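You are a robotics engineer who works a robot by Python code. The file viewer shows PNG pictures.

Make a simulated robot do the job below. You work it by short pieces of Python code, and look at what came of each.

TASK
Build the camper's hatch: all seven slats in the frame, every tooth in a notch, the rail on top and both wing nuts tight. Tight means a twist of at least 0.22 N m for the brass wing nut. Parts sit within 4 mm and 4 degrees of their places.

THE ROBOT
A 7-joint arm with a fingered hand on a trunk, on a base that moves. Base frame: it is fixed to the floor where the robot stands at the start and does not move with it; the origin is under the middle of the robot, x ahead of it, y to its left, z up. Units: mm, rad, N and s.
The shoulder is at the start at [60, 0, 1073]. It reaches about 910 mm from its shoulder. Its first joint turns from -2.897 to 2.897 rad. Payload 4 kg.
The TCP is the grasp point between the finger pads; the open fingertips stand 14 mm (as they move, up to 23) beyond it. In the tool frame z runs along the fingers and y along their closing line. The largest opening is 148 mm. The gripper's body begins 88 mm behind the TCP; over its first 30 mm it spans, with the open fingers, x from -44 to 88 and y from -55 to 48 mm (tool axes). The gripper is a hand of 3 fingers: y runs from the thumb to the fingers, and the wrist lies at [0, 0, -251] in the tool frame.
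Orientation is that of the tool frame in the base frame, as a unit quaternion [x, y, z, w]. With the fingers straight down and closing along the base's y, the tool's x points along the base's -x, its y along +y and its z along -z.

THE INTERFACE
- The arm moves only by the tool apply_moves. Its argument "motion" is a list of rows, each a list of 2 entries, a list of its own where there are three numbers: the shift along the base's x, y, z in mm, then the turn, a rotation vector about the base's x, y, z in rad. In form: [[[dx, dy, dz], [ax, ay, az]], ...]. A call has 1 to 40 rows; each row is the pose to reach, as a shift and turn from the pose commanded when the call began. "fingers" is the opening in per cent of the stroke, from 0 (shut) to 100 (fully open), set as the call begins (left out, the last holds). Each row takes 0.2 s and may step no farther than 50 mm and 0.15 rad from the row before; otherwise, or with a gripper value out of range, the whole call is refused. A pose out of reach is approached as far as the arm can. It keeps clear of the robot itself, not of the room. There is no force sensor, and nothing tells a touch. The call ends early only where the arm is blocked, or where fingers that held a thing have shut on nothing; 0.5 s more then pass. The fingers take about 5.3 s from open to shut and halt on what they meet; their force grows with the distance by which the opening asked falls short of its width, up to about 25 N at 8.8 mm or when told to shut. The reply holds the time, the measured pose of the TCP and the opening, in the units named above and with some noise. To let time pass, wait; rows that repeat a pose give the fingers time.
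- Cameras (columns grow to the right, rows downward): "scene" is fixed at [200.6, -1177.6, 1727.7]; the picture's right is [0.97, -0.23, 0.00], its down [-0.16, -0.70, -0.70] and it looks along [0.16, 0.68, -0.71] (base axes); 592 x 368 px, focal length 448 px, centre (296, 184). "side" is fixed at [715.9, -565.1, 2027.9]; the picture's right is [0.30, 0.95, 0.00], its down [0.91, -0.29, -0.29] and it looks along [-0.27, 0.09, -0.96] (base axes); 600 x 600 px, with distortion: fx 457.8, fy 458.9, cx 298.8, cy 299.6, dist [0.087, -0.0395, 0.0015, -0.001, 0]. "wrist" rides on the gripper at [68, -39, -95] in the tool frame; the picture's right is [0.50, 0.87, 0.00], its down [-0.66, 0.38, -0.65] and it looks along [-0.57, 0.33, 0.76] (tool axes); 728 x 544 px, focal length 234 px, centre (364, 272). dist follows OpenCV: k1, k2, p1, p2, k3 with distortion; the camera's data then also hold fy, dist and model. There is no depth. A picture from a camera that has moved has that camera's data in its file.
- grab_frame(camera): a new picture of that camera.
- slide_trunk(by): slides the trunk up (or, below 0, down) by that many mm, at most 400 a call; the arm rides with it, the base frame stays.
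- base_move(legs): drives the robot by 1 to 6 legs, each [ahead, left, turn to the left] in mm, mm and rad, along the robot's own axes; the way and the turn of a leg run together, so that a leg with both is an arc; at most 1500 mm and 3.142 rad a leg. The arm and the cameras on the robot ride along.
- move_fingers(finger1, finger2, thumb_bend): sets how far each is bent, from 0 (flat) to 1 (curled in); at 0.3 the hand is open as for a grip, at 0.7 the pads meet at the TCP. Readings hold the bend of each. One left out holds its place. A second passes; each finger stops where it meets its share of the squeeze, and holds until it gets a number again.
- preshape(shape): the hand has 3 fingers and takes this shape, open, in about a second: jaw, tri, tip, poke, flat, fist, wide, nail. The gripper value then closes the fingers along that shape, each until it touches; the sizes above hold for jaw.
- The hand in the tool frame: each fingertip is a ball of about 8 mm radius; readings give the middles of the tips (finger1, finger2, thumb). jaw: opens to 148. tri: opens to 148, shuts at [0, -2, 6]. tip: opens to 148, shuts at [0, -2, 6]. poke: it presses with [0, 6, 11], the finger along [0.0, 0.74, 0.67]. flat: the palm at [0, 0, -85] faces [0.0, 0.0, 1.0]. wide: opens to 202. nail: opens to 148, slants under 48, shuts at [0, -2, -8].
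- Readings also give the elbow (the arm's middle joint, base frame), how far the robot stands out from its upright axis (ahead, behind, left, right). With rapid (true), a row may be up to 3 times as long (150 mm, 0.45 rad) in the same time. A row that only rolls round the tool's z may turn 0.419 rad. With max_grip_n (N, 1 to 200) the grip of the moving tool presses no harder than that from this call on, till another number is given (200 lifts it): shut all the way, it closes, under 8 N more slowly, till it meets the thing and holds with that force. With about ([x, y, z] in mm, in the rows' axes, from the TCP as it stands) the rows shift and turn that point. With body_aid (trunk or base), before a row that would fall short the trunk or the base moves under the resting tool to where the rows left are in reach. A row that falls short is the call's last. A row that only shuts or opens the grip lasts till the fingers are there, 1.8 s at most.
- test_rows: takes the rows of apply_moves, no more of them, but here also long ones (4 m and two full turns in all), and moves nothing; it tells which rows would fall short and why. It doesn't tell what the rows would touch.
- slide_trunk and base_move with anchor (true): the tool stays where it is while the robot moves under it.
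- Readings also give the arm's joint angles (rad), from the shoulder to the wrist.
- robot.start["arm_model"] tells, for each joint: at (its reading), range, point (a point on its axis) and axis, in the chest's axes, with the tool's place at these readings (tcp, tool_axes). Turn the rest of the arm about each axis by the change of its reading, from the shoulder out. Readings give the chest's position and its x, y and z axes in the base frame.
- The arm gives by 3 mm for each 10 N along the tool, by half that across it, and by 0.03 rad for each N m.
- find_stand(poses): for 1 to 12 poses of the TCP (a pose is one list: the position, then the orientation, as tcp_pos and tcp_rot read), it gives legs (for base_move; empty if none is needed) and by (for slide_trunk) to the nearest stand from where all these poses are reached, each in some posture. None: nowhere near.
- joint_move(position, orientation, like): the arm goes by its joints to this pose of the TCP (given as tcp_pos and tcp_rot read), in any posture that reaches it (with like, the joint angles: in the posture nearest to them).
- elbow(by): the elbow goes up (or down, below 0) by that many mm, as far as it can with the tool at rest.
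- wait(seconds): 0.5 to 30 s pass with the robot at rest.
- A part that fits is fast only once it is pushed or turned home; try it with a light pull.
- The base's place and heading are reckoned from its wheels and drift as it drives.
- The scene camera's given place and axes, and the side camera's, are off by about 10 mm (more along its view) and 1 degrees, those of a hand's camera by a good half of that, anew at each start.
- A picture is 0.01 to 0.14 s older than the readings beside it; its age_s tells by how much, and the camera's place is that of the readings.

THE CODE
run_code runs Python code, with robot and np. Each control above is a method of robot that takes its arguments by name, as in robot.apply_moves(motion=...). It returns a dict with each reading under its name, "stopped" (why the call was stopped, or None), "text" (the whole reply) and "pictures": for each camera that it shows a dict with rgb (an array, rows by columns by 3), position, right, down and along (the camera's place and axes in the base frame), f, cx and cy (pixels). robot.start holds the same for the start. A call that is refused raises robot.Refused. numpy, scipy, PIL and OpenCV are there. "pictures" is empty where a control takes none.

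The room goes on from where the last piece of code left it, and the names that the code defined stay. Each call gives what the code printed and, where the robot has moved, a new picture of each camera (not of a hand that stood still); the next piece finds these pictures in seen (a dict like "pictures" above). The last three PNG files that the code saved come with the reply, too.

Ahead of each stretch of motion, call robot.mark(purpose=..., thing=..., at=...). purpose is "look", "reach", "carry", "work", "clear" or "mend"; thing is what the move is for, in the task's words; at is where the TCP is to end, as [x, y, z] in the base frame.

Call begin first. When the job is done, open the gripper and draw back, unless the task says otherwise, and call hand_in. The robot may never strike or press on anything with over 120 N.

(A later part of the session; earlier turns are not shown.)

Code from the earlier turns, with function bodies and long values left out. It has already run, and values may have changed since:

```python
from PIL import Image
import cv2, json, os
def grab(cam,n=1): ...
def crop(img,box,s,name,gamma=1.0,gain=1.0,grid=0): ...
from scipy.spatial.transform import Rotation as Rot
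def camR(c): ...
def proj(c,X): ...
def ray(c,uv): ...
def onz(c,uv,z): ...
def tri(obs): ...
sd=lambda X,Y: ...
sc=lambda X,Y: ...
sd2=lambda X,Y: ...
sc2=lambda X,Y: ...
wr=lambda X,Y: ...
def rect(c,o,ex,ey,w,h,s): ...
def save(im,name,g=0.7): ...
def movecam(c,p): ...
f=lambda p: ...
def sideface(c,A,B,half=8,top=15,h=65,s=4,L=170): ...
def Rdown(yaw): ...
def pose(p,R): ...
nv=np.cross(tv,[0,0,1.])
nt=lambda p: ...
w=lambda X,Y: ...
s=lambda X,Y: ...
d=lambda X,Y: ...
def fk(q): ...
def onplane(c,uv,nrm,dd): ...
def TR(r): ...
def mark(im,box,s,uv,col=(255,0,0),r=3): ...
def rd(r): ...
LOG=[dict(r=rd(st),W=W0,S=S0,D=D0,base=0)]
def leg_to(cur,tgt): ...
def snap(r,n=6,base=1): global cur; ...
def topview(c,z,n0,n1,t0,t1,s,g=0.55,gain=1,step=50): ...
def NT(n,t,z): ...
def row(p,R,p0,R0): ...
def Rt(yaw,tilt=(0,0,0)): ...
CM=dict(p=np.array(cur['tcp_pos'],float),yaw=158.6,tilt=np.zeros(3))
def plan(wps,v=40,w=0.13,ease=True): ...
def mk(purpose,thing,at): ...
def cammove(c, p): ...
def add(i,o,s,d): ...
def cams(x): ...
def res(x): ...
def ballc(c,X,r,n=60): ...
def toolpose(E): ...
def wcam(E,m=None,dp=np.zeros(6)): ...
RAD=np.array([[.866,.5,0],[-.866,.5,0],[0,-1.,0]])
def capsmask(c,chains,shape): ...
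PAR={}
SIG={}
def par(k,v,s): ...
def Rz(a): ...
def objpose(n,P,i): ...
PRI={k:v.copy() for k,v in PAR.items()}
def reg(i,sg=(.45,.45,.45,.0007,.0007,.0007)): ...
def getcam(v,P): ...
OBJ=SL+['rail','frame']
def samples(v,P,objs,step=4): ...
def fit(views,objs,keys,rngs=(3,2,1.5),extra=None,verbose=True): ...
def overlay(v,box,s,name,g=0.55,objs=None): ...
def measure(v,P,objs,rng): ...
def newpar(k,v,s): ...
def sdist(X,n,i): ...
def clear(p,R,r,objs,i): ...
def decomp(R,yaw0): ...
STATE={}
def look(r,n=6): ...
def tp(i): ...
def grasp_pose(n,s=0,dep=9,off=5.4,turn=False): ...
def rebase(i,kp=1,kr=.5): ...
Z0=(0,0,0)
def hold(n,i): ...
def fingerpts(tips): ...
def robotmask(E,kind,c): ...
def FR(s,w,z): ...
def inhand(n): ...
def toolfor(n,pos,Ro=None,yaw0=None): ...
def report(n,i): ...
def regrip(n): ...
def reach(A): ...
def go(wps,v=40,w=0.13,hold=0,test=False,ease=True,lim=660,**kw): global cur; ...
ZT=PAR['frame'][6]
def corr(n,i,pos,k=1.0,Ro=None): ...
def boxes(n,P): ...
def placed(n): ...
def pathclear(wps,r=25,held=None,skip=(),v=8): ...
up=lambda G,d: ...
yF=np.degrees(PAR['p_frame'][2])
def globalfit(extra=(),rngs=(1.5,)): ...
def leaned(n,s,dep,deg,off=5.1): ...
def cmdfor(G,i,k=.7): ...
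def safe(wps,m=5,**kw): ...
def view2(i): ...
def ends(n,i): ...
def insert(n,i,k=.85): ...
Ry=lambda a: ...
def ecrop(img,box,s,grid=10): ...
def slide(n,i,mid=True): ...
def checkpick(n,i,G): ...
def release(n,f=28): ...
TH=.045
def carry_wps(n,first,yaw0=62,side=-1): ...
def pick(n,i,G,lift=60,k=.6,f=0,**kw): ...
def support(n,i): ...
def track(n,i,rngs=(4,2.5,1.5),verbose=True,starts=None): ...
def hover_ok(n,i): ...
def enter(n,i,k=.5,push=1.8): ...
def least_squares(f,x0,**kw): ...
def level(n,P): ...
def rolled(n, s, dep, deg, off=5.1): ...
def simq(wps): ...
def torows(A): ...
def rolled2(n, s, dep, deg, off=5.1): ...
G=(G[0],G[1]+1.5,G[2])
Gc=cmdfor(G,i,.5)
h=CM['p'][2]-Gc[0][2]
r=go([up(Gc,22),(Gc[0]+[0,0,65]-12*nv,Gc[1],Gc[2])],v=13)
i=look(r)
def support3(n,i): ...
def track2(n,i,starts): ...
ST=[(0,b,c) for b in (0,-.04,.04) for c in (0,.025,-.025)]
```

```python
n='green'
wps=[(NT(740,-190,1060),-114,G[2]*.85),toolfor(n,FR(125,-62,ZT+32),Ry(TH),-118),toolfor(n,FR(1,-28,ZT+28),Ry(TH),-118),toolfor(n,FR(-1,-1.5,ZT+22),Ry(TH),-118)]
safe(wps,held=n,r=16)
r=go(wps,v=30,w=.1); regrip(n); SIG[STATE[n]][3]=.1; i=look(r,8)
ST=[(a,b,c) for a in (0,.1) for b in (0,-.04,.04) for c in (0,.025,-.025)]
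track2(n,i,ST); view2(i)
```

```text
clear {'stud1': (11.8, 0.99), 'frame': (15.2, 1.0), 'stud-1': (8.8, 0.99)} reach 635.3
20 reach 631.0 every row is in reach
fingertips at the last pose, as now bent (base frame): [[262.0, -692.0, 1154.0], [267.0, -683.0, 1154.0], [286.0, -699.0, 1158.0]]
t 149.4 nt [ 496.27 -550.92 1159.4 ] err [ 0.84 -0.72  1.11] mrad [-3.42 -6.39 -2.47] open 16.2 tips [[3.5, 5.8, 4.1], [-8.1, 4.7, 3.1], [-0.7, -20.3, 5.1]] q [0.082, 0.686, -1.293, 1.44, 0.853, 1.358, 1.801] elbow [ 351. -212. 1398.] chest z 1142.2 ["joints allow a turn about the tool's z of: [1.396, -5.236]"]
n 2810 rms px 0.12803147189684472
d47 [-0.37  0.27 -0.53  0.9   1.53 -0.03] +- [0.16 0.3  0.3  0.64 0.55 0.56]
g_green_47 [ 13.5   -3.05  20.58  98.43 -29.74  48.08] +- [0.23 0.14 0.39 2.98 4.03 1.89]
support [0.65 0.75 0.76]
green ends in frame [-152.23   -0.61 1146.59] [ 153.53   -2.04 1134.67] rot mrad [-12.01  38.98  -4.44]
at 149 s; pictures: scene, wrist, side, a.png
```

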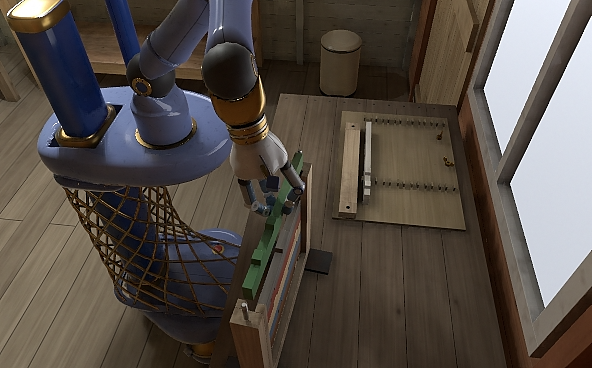

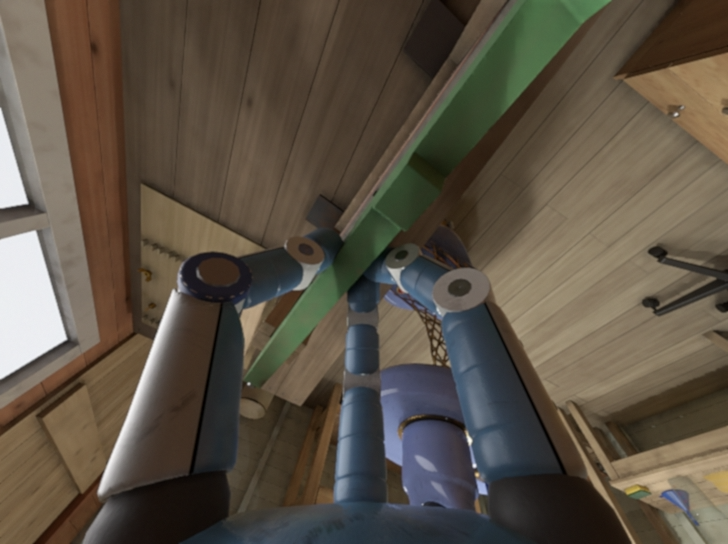

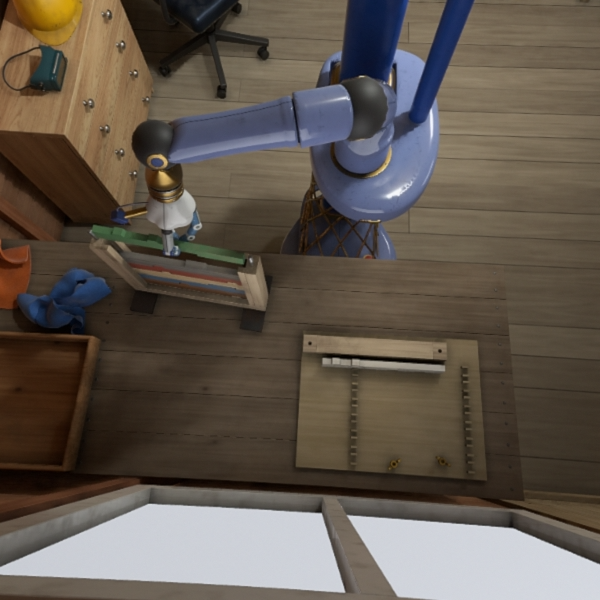

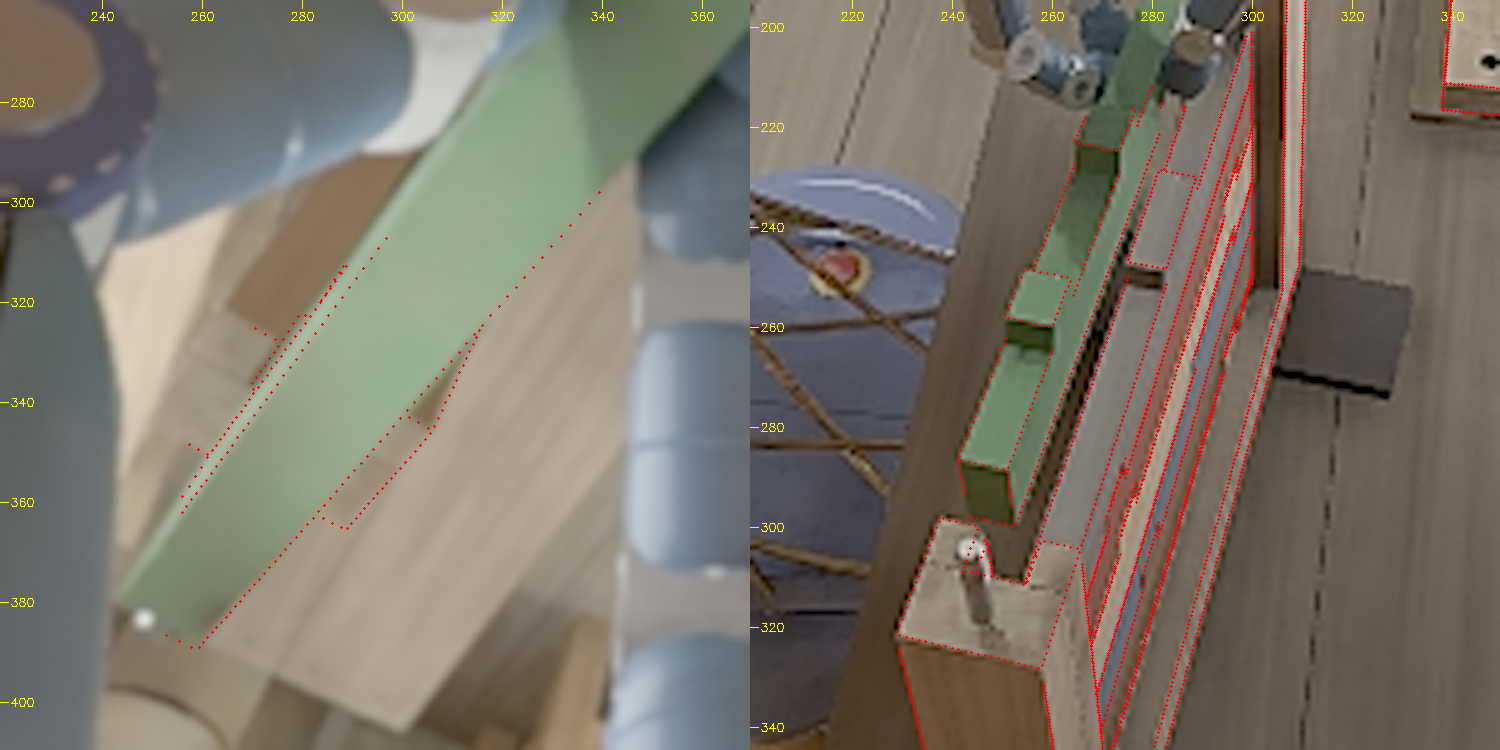

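```python
_track=track
def track(n,i,rngs=None,verbose=True,starts=None):
    _track(n,i,verbose=False); s=support3(n,i)
    if s[1]+s[2]<.9:
        k=LOG[i]['state'][n]; keep=PAR[k].copy(); track2(n,i,[(0,b,c) for b in (0,-.04,.04,.09,-.09) for c in (0,.03,-.03)])
        if support3(n,i).sum()<s.sum(): PAR[k]=keep; report(n,i)
    print(support3(n,i))
i=enter(n,i,k=.6); i=slide(n,i,mid=False)
```

```text
t 153.1 nt [ 493.33 -551.07 1113.9 ] err [-0.31  0.47  1.2 ] mrad [-4.15 -5.42 -0.49] open 16.2 tips [[3.5, 5.8, 4.1], [-8.1, 4.7, 3.1], [-0.7, -20.3, 5.1]] q [0.12, 0.726, -1.227, 1.503, 0.894, 1.304, 1.752] elbow [ 362. -223. 1386.] chest z 1142.2 ["joints allow a turn about the tool's z of: [1.396, -5.236]"]
support 0.59
green ends in frame [-152.5     0.68 1095.4 ] [ 153.49    0.04 1093.66] rot mrad [-6.92  5.69 -2.1 ]
[0.58 0.71 0.47]
t 154.6 nt [ 492.32 -551.24 1066.2 ] err [-1.39  0.83  1.61] mrad [ 0.4   0.2  -2.29] open 16.2 tips [[3.5, 5.8, 4.1], [-8.1, 4.7, 3.1], [-0.7, -20.3, 5.1]] q [0.133, 0.787, -1.192, 1.571, 0.956, 1.232, 1.691] elbow [ 380. -224. 1371.] chest z 1143.3 ["joints allow a turn about the tool's z of: [1.396, -6.109]"]
support 0.55
green ends in frame [-153.62   -0.3  1048.26] [ 152.38   -0.03 1048.33] rot mrad [-11.95  -0.23   0.89]
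[0.54 0.72 0.57]
level 1047.236213711697
at 155 s; pictures: scene, wrist, side, a.png
```

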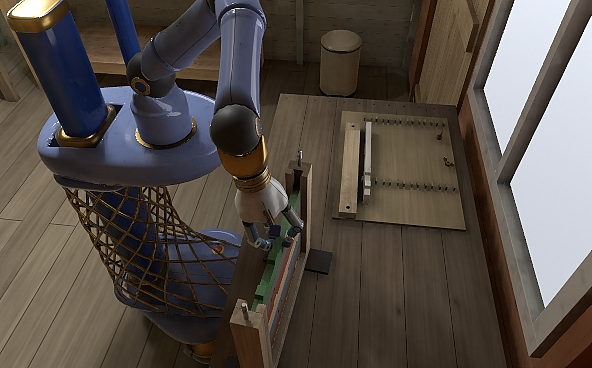

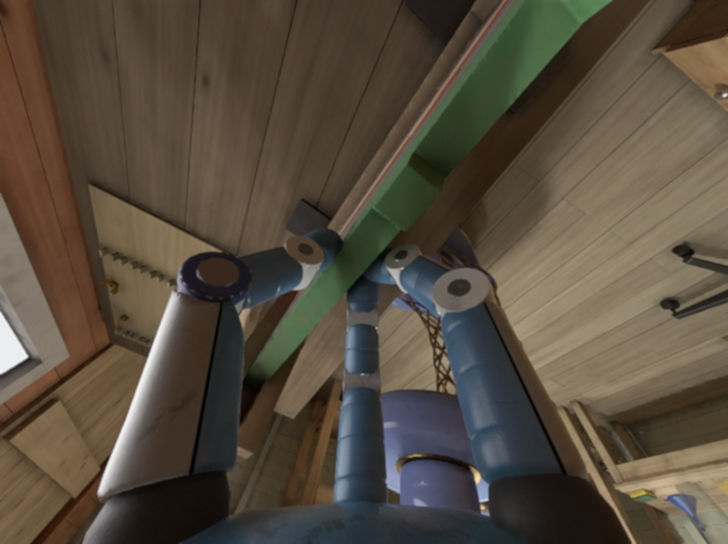

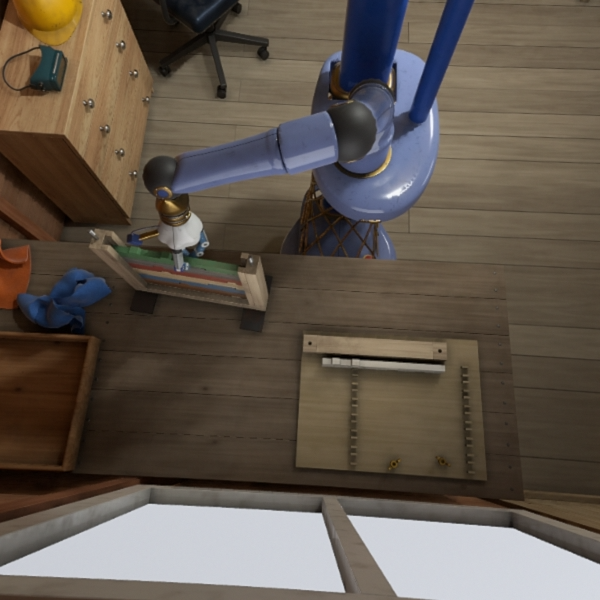

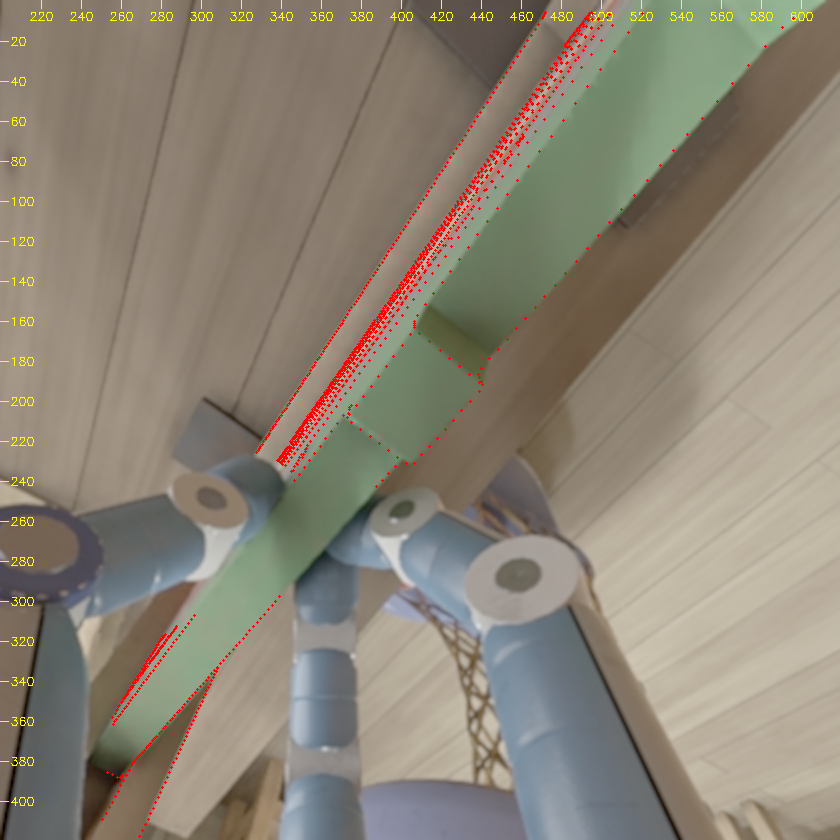

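```python
G=rolled2('white',5,11.5,0,5.4); print(G,clear(G[0],Rt(*G[1:]),24.5,['white','rail'],0))
r=release('green',22.5)
wps=[(CM['p']+[0,0,40],None,None),(FR(35,-85,1110),-115,CM['tilt']*.6),(FR(165,-140,1080),-112,Z0),(NT(670,-230,1000),G[1],Z0),up(G,65),up(G,34)]
safe(wps+[G],m=.5,r=24.5)
mk('reach','white slat',G[0])
r=go(wps,v=38); i=look(r); checkpick('white',i,G); overlay(('S',i),(210,135,350,368),4,'b.png',0.6)
```

```text
(array([ 600.08, -317.41,  865.08]), np.float64(-111.19890052916756), array([-0., -0.,  0.])) {'white': [2.3, 2.3, 3.8], 'rail': [1.6, 1.6, 36.3]}
t 156.1 nt [ 494.22 -550.31 1066.8 ] err [0.71 1.03 2.21] mrad [-1.26 -0.89 -2.37] open 33.4 tips [[21.0, 12.4, 6.0], [-20.6, 11.3, 5.5], [-0.2, -24.3, 6.1]] q [0.133, 0.787, -1.19, 1.573, 0.956, 1.23, 1.693] elbow [ 380. -224. 1371.] chest z 1143.2 ["joints allow a turn about the tool's z of: [1.396, -6.109]"]
clear {'grey': (6.8, 0.01), 'green': (1.8, 0.02), 'white': (2.3, 0.99), 'rail': (1.6, 1.0)} reach 623.0
21 reach 623.0 every row is in reach
fingertips at the last pose, as now bent (base frame): [[580.0, -332.0, 859.0], [597.0, -294.0, 859.0], [623.0, -327.0, 860.0]]
t 160.5 nt [674.12 -83.45 900.7 ] err [0.52 0.11 1.62] mrad [-2.78  0.52 -5.39] open 33.1 tips [[21.0, 12.4, 6.0], [-20.6, 11.3, 5.5], [-0.2, -24.3, 6.1]] q [-0.747, 1.147, -1.049, 1.456, 1.038, 1.152, 2.667] elbow [ 395.   32. 1266.] chest z 1143.0 ["joints allow a turn about the tool's z of: [0.349, -6.283]"]
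n 2726 rms px 0.12776960432470044
d50 [-0.51  0.47 -0.08  0.31  0.04  0.56] +- [0.13 0.31 0.16 0.6  0.63 0.47]
p_white_50 [  606.82  -315.17 -1940.95] +- [0.13 0.31 0.69]
moved [-0.1  -0.47 -0.  ]
[-1.09  0.15 35.24] -0.3094924726320869 [-3.85  1.47  0.  ]
at 161 s; pictures: scene, wrist, side, a.png, b.png
```

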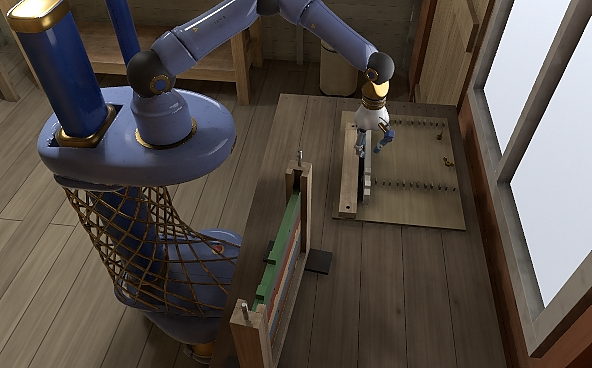

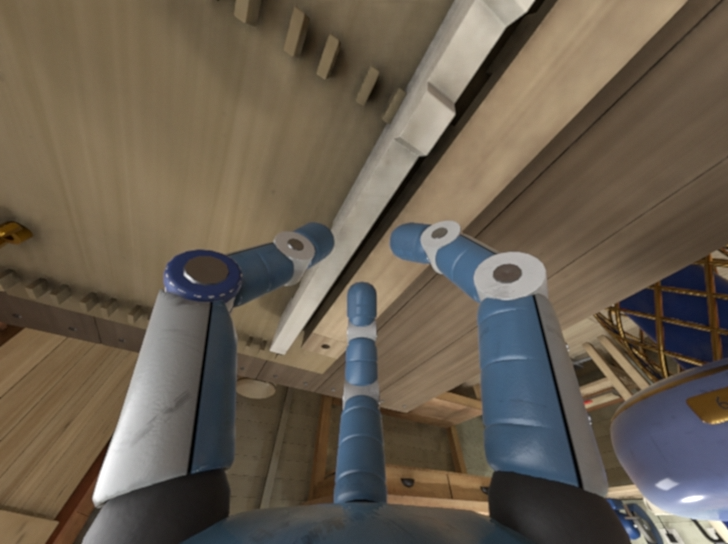

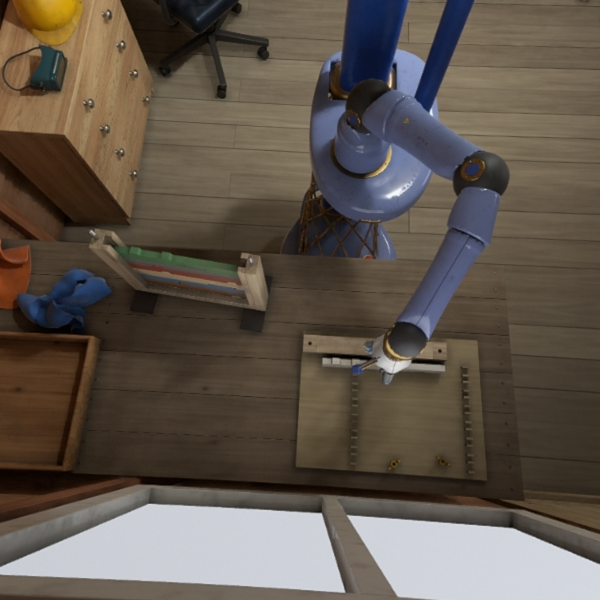

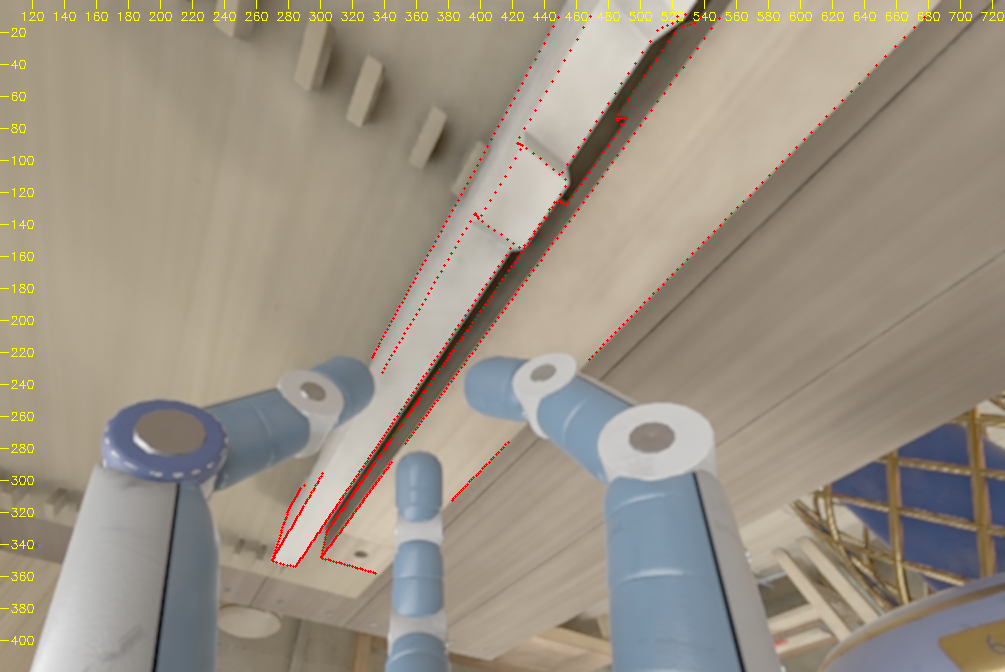

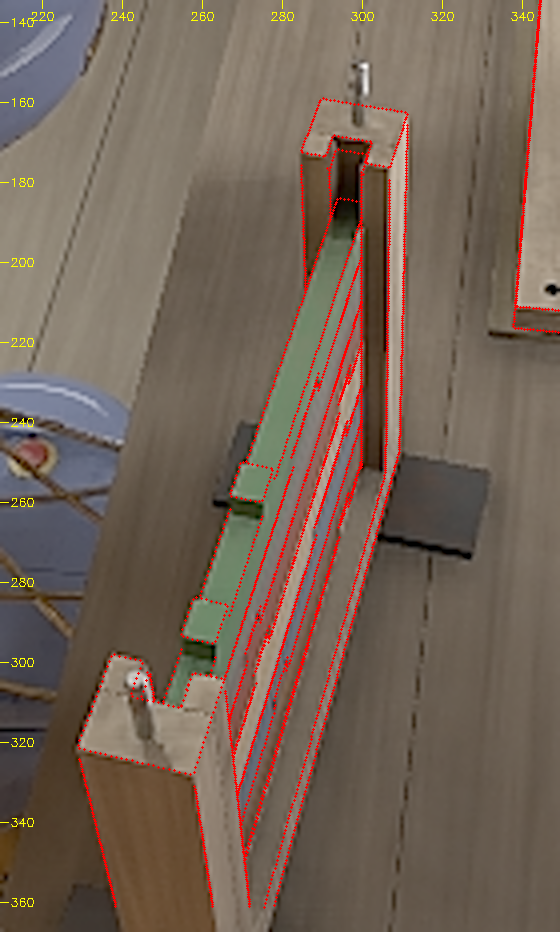

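```python
n='white'
i=pick(n,i,G)
if support(n,i)<.42: raise RuntimeError('fit')
wps=carry_wps(n,[(NT(665,-95,1020),-75,Z0),(NT(625,-190,1140),15,Z0)],yaw0=62)
safe(wps,held=n,r=16)
r=go(wps,v=32,w=.125); regrip(n); i=look(r,8); track(n,i); view2(i); hover_ok(n,i)
```

```text
t 161.9 nt [672.52 -84.59 863.5 ] err [-1.96 -0.08 -0.84] mrad [ 1.6  -1.28  1.35] open 33.1 tips [[21.0, 12.4, 6.0], [-20.6, 11.3, 5.5], [-0.2, -24.3, 6.1]] q [-0.73, 1.208, -1.016, 1.452, 1.1, 1.108, 2.628] elbow [ 399.   30. 1246.] chest z 1143.4 ["joints allow a turn about the tool's z of: [0.349, -6.283]"]
t 163.9 nt [672.8  -84.49 863.  ] err [-1.66 -0.08 -1.34] mrad [ 2.73 -2.93  1.35] open 17.4 tips [[2.2, 5.6, 4.7], [-8.4, 6.5, 1.9], [-0.2, -18.5, 5.3]] q [-0.73, 1.21, -1.016, 1.452, 1.1, 1.107, 2.627] elbow [ 399.   30. 1247.] chest z 1143.4 ["joints allow a turn about the tool's z of: [0.349, -6.283]"]
[-0.73 -0.23 -1.35]
t 165.4 nt [675.74 -84.33 924.5 ] err [ 1.14 -0.98  0.16] mrad [ 2.73 -2.93  1.35] open 17.1 tips [[2.2, 5.6, 4.7], [-8.5, 6.9, 3.4], [-0.2, -18.5, 5.3]] q [-0.749, 1.112, -1.072, 1.443, 1.016, 1.194, 2.665] elbow [ 387.   27. 1276.] chest z 1143.4 ["joints allow a turn about the tool's z of: [0.349, -6.283]"]
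support 0.84
white ends in frame [ 658.46 -110.21  892.93] [ 353.09 -129.74  894.73] rot mrad [  -10.41    42.09 -3077.53]
n 2569 rms px 0.12843901370821376
d52 [-0.68  0.29  0.27 -0.11  0.17 -0.31] +- [0.2  0.36 0.3  0.66 0.68 0.63]
g_white [ -5.61  -6.72  31.45 -27.41   5.5   51.32] +- [0.12 0.09 0.27 2.48 2.27 0.99]
support [0.82 0.45 0.27]
white ends in frame [ 658.46 -110.22  892.93] [ 353.09 -129.73  894.72] rot mrad [  -10.33    41.97 -3077.56]
[0.82 0.45 0.27]
[-4.57 -6.18 32.71  0.    0.    0.  ]
clear {'frame': (7.2, 1.0), 'stud1': (0.0, 0.62), 'stud-1': (8.3, 0.99)} reach 630.9
31 reach 629.0 every row is in reach
fingertips at the last pose, as now bent (base frame): [[283.0, -706.0, 1159.0], [279.0, -715.0, 1161.0], [260.0, -698.0, 1159.0]]
Traceback (most recent call last):
  File "code64", line 6, in <module>
    safe(wps,held=n,r=16)
    ~~~~^^^^^^^^^^^^^^^^^
  File "code33", line 6, in safe
    if not ok or any(d<m for d,_ in res.values()): raise RuntimeError('path not safe')
                                                   ^^^^^^^^^^^^^^^^^^^^^^^^^^^^^^^^^^^
RuntimeError: path not safe
at 165 s; pictures: scene, wrist, side, a.png
```

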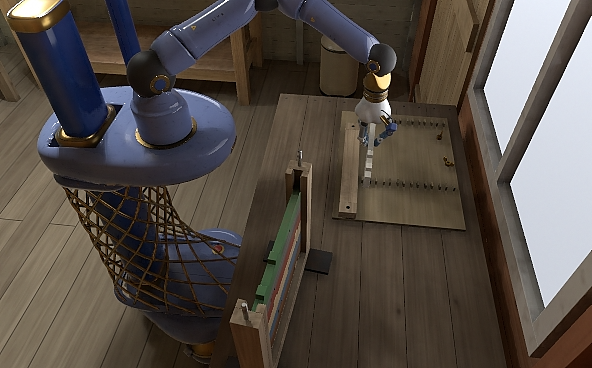

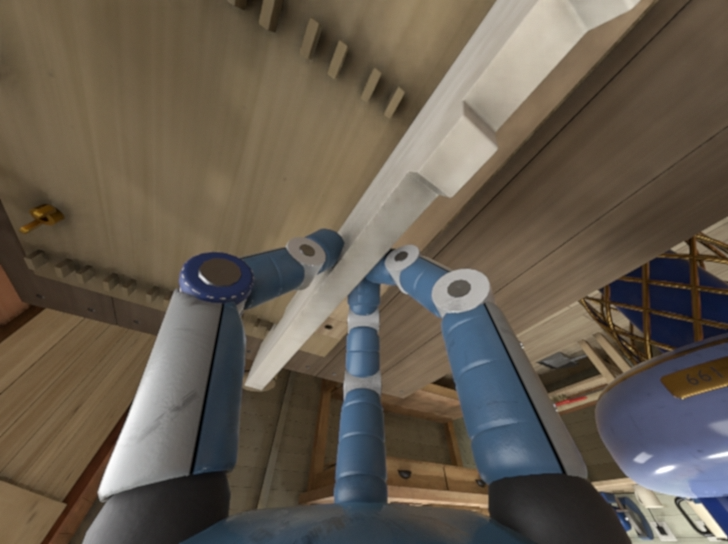

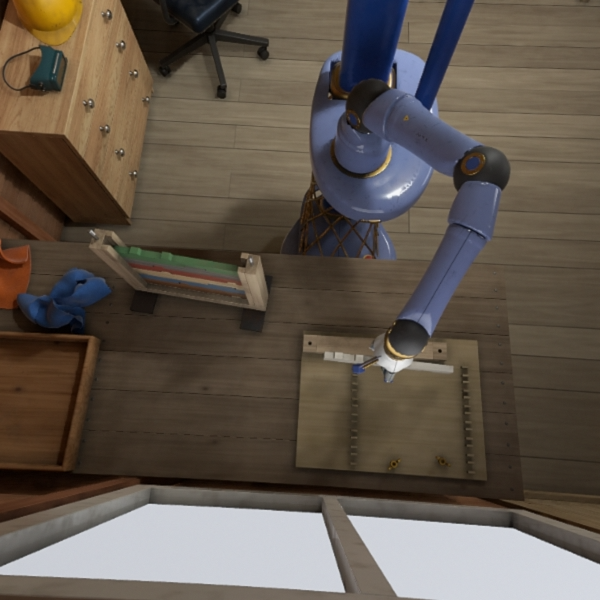

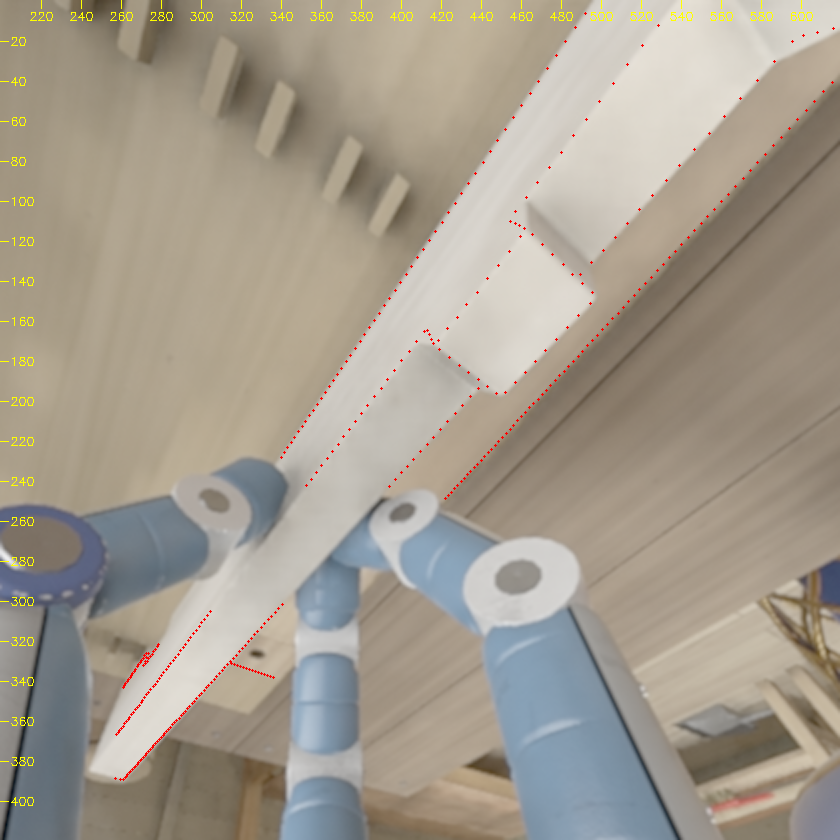

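```python
wps=carry_wps(n,[(NT(668,-92,1010),-75,Z0),(NT(645,-150,1120),15,Z0),(NT(615,-270,1170),58,Z0)],yaw0=62)
safe(wps,held=n,r=16)
r=go(wps,v=32,w=.13); regrip(n); i=look(r,8); track(n,i); view2(i); hover_ok(n,i)
```

```text
clear {'frame': (7.2, 1.0), 'stud1': (12.2, 0.99), 'stud-1': (8.3, 0.99)} reach 630.9
34 reach 629.0 every row is in reach
fingertips at the last pose, as now bent (base frame): [[283.0, -706.0, 1159.0], [279.0, -715.0, 1161.0], [260.0, -698.0, 1159.0]]
t 173.1 nt [ 509.27 -560.1  1163.8 ] err [0.11 0.95 0.74] mrad [ 2.29  5.04 -3.9 ] open 17.2 tips [[2.2, 5.6, 4.7], [-8.5, 6.9, 3.4], [-0.2, -18.5, 5.3]] q [0.412, 0.698, -0.747, 1.025, 0.389, 1.543, -0.97] elbow [ 342. -274. 1383.] chest z 1142.0 ["joints allow a turn about the tool's z of: [4.189, -2.269]"]
support 0.72
white ends in frame [-154.66    1.27 1141.  ] [ 151.04   -2.67 1128.04] rot mrad [  7.95  42.34 -13.05]
[0.68 0.73 0.55]
at 173 s; pictures: scene, wrist, side, a.png
```

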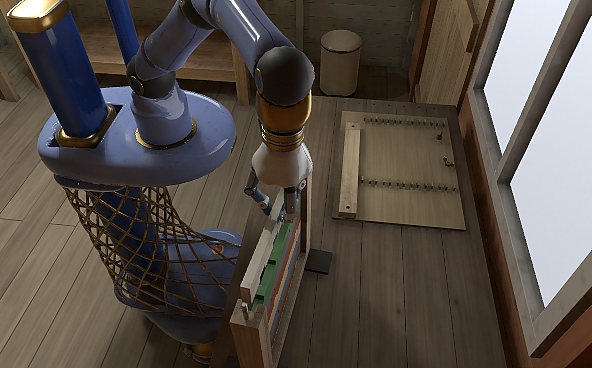

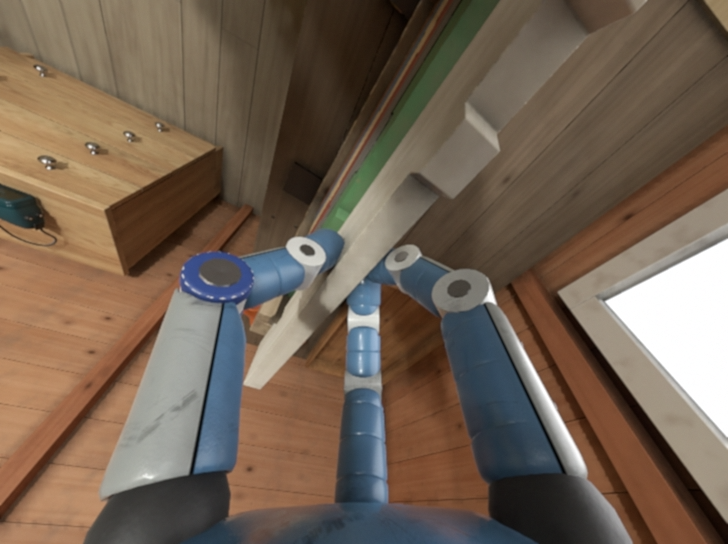

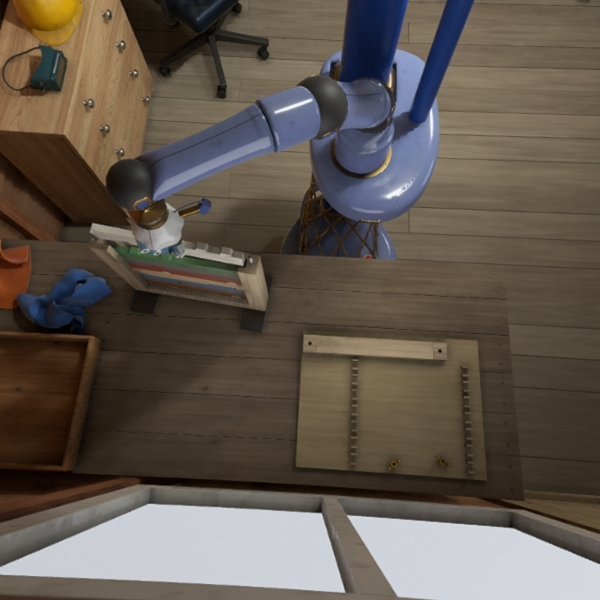

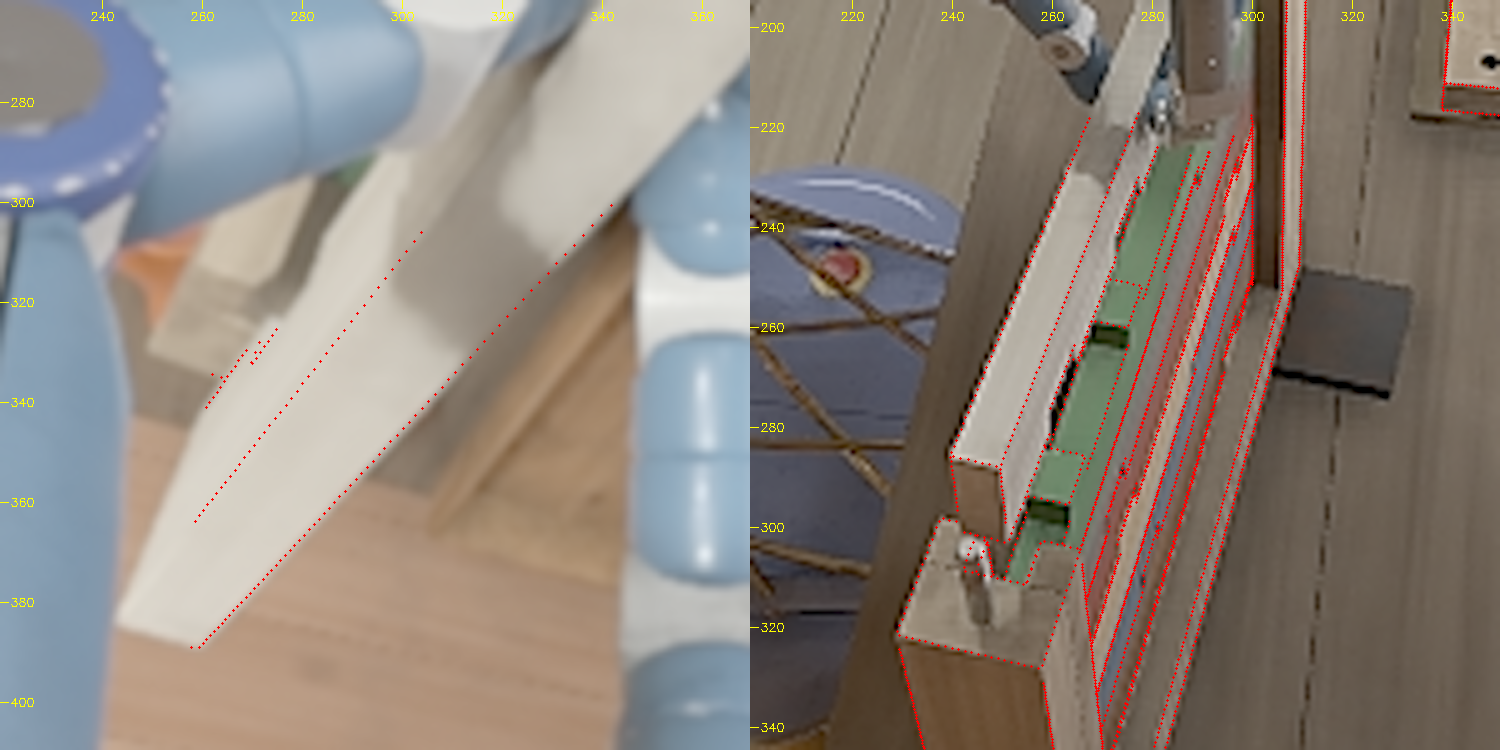

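```python
i=enter(n,i,k=.5); i=slide(n,i,mid=False)
```

```text
t 176.4 nt [ 509.5  -560.98 1123.9 ] err [ 0.73 -1.19  0.01] mrad [0.08 4.74 0.84] open 17.2 tips [[2.2, 5.6, 4.7], [-8.5, 6.9, 3.4], [-0.2, -18.5, 5.3]] q [0.428, 0.717, -0.714, 1.11, 0.415, 1.464, -1.011] elbow [ 346. -281. 1377.] chest z 1142.1 ["joints allow a turn about the tool's z of: [4.363, -2.269]"]
support 0.72
white ends in frame [-154.18    0.32 1095.57] [ 151.82   -0.68 1093.68] rot mrad [ 4.36  6.19 -3.28]
[0.68 0.74 0.58]
t 177.5 nt [ 509.27 -559.25 1108.  ] err [ 1.1  -0.23  2.08] mrad [-1.22 -1.1  -3.27] open 17.5 tips [[2.2, 5.6, 4.7], [-8.5, 6.9, 3.4], [-0.2, -18.5, 5.3]] q [0.426, 0.721, -0.702, 1.157, 0.424, 1.415, -1.018] elbow [ 346. -280. 1379.] chest z 1142.2 ["joints allow a turn about the tool's z of: [4.363, -2.269]"]
support 0.52
white ends in frame [-152.83   -0.17 1078.01] [ 153.17   -1.15 1077.03] rot mrad [ 6.05  3.19 -3.22]
[0.52 0.67 0.49]
level 1077.1111857789858
at 178 s; pictures: scene, wrist, side, a.png
```

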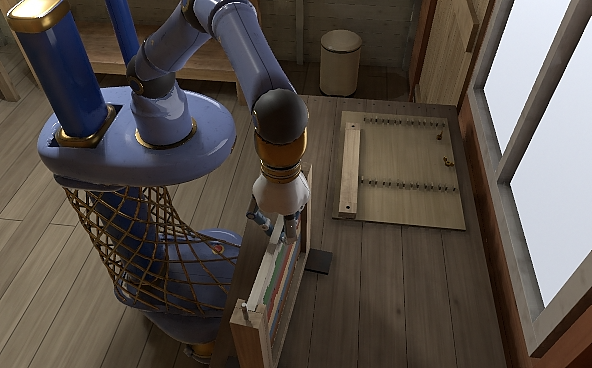

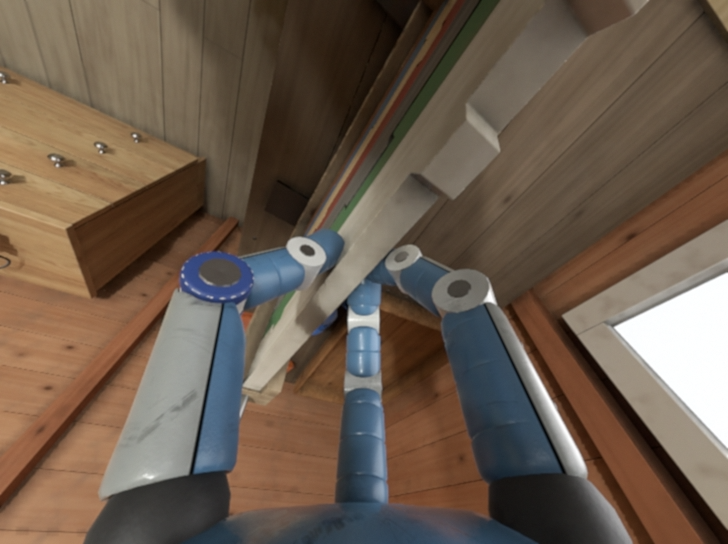

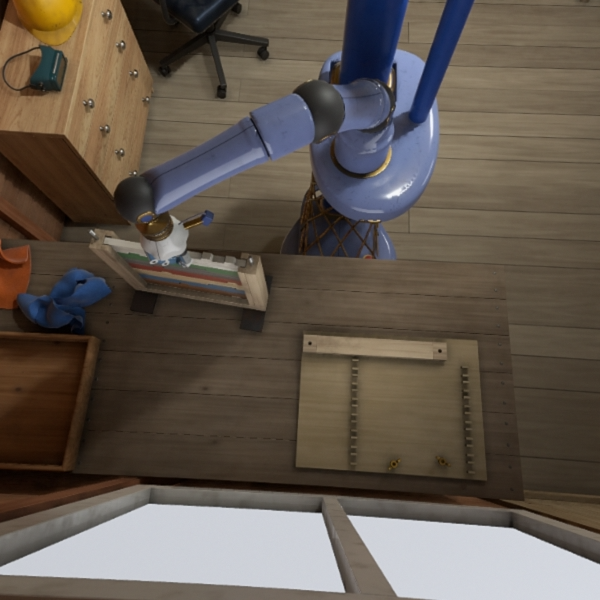

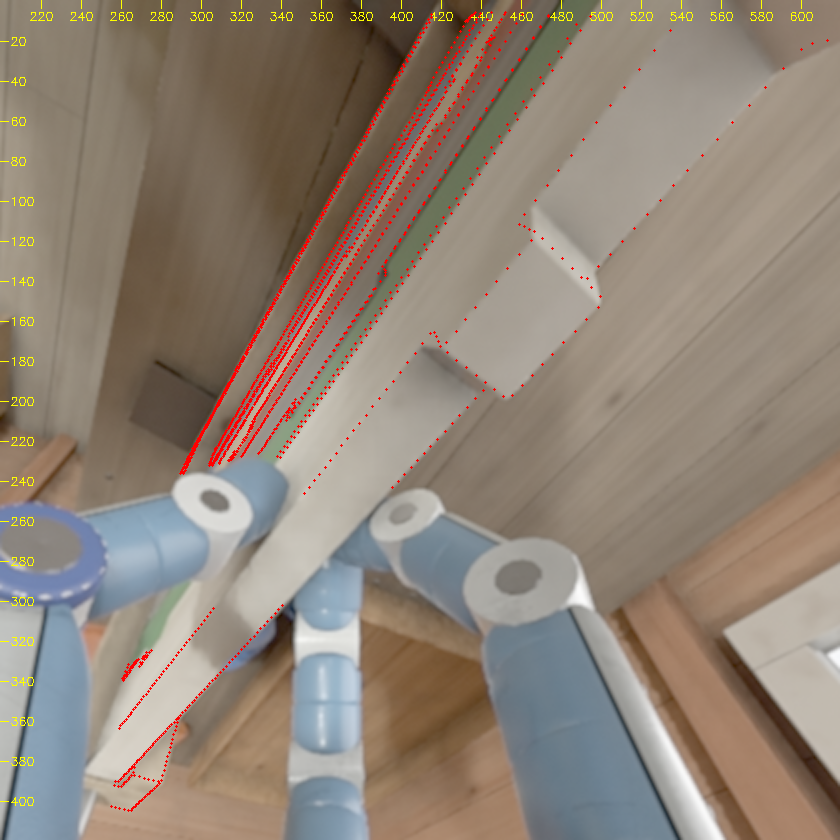

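```python
ims=[]
pr,Rr=objpose('rail',PAR,0)
for sg,vs in ((1,[('W',3),('W',5),('W',37),('S',0)]),(-1,[('W',3),('W',24),('W',50),('W',0)])):
    rowi=[]
    for v in vs:
        im=rect(getcam(v,PAR),pr+Rr@[sg*167-16,-16,21.7],Rr[:,0],Rr[:,1],32,32,10); lo,hi=np.percentile(im,[1,99]); im=np.clip((im-lo)/(hi-lo)*255,0,255).astype(np.uint8).copy()
        cv2.circle(im,(160,160),45,(255,0,0),1); rowi.append(im)
    ims.append(np.hstack(rowi))
Image.fromarray(np.vstack(ims)).save('a.png')
ims=[]
for sg,v in ((1,('W',1)),(1,('W',2)),(1,('S',0)),(-1,('W',8)),(-1,('W',18)),(-1,('W',21)),(-1,('S',0))):
    c=getcam(v,PAR); b=FR(sg*167,0,0); d=b-c['position']; d[2]=0; d/=np.linalg.norm(d); e=np.cross(d,[0,0,1])
    im=rect(c,b-9*e+[0,0,1168],e,[0,0,-1],18,56,11); lo,hi=np.percentile(im,[1,99]); im=np.clip((im-lo)/(hi-lo)*255,0,255).astype(np.uint8).copy()
    for x in (5,9,13): cv2.line(im,(x*11,0),(x*11,60),(255,0,0),1);cv2.line(im,(x*11,580),(x*11,616),(255,0,0),1)
    for z in range(1120,1165,10): cv2.line(im,(0,(1168-z)*11),(30,(1168-z)*11),(255,0,0),1); cv2.putText(im,str(z),(0,(1168-z)*11),0,.4,(255,255,0),1)
    ims.append(im)
Image.fromarray(np.hstack(ims)).save('b.png')
```

```text
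at 178 s; pictures: a.png, b.png
```

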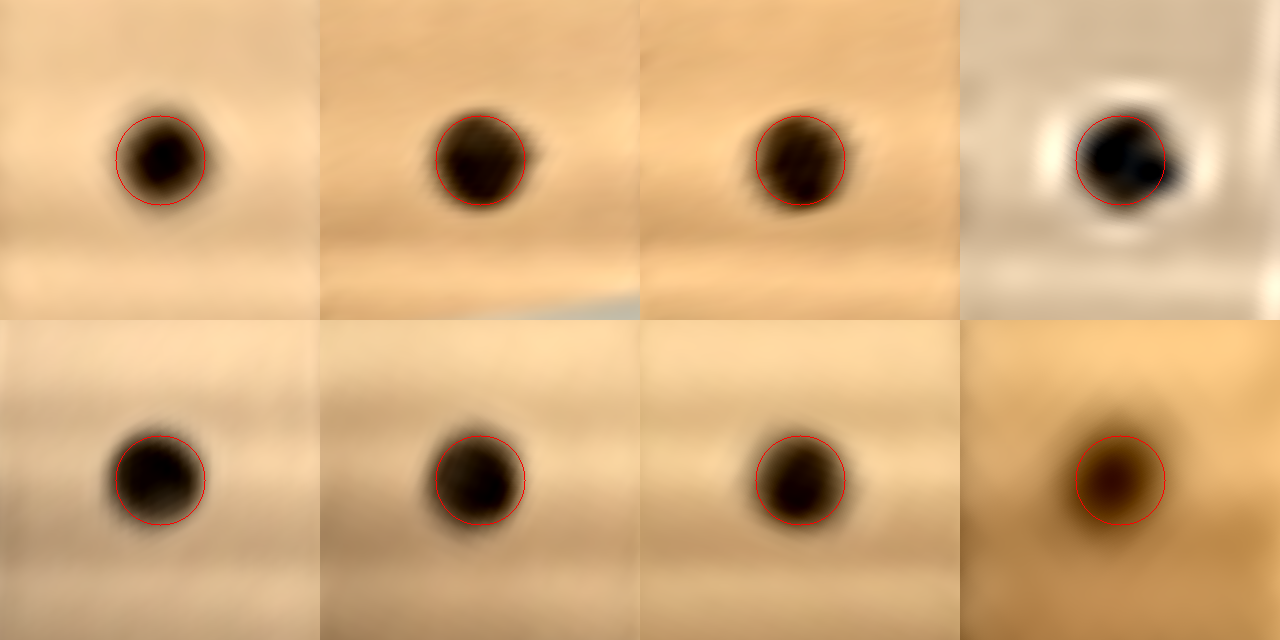

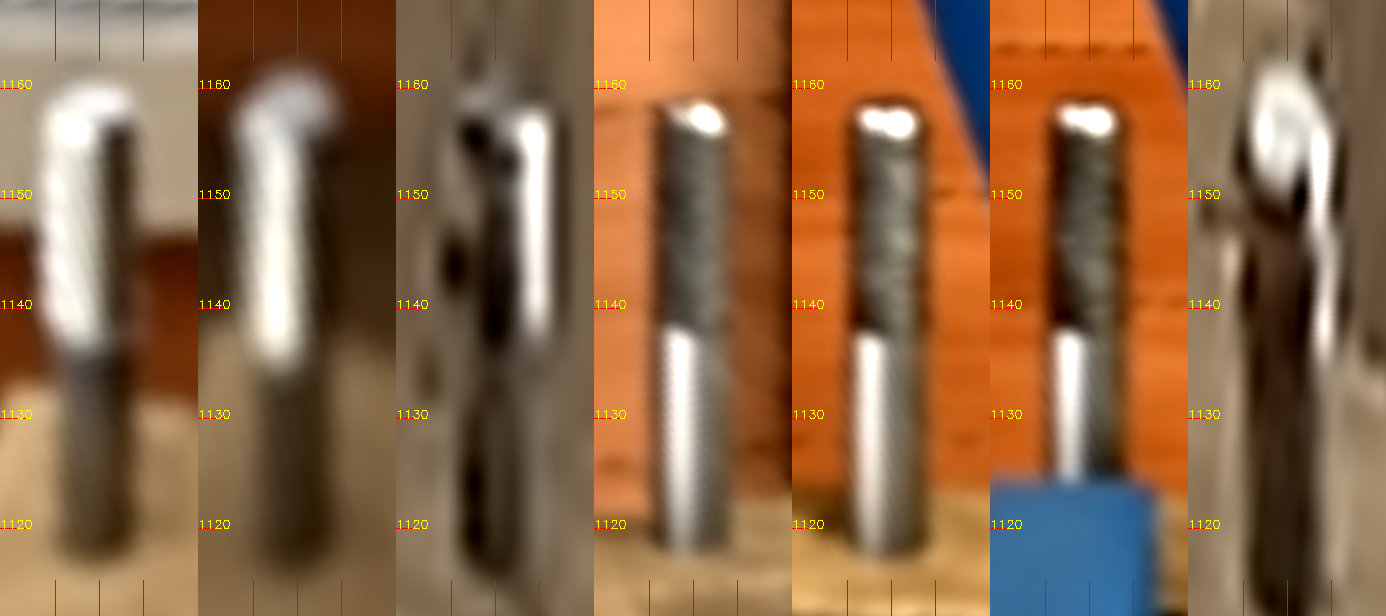

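```python
G=rolled('rail',-10,11.3,0,10.6); print(nt(G[0]),[nt(G[0]+Rt(*G[1:])@t_) for t_ in RAD*44.5+[0,0,6]])
placed('white'); mk('clear','white slat',CM['p']+[0,0,40])
wps=[(CM['p']+[0,0,35],None,None),(FR(65,-80,1135),yF,Z0),(FR(175,-130,1095),yF,Z0),(NT(650,-230,1005),G[1],Z0),up(G,70),up(G,34)]
safe(wps+[G],m=1,r=44.5)
r=go([(CM['p'],None,None)],fingers=24)
mk('reach','rail',G[0])
r=go(wps,v=36,fingers=49.5); i=look(r); checkpick('rail',i,G); overlay(('S',i),(210,135,350,368),4,'b.png',0.6)
```

```text
[642.6  -88.35 847.28] [array([665.13, -49.97, 841.28]), array([ 664.57, -127.05,  841.28]), array([598.1 , -88.02, 841.28])]
clear {'green': (25.1, 0.01), 'white': (7.7, 0.14), 'rail': (2.5, 0.99)} reach 624.7
20 reach 624.0 every row is in reach
fingertips at the last pose, as now bent (base frame): [[576.0, -311.0, 844.0], [572.0, -320.0, 845.0], [552.0, -304.0, 843.0]]
t 179.0 nt [ 509.27 -559.25 1105.1 ] err [ 1.1  -0.23 -0.82] mrad [ 3.2  -0.57 -5.  ] open 34.9 tips [[22.2, 12.8, 6.2], [-20.8, 13.0, 5.7], [0.2, -26.5, 6.0]] q [0.426, 0.723, -0.702, 1.161, 0.424, 1.414, -1.019] elbow [ 346. -280. 1379.] chest z 1142.1 ["joints allow a turn about the tool's z of: [4.363, -2.269]"]
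t 183.5 nt [641.64 -88.62 882.8 ] err [-1.    0.09  1.52] mrad [-0.61  4.43 -5.25] open 72.4 tips [[38.5, 21.9, 6.4], [-38.1, 21.8, 5.3], [-0.3, -44.8, 6.4]] q [-0.522, 0.885, -0.55, 1.609, 0.583, 0.822, -0.272] elbow [ 388.  -37. 1332.] chest z 1142.2 ["joints allow a turn about the tool's z of: [3.665, -3.84]"]
n 2448 rms px 0.130805887485453
d56 [ 0.28  0.09 -0.45  0.24 -0.1   0.07] +- [0.24 0.39 0.22 0.65 0.69 0.65]
p_rail_56 [  555.77  -316.37 -1940.66] +- [0.25 0.43 0.86]
moved [-0.13 -0.19  0.  ]
[-0.7  -0.87 34.98] -0.22359926115230166 [-0.89  4.36  0.  ]
at 183 s; pictures: scene, wrist, side, a.png, b.png
```

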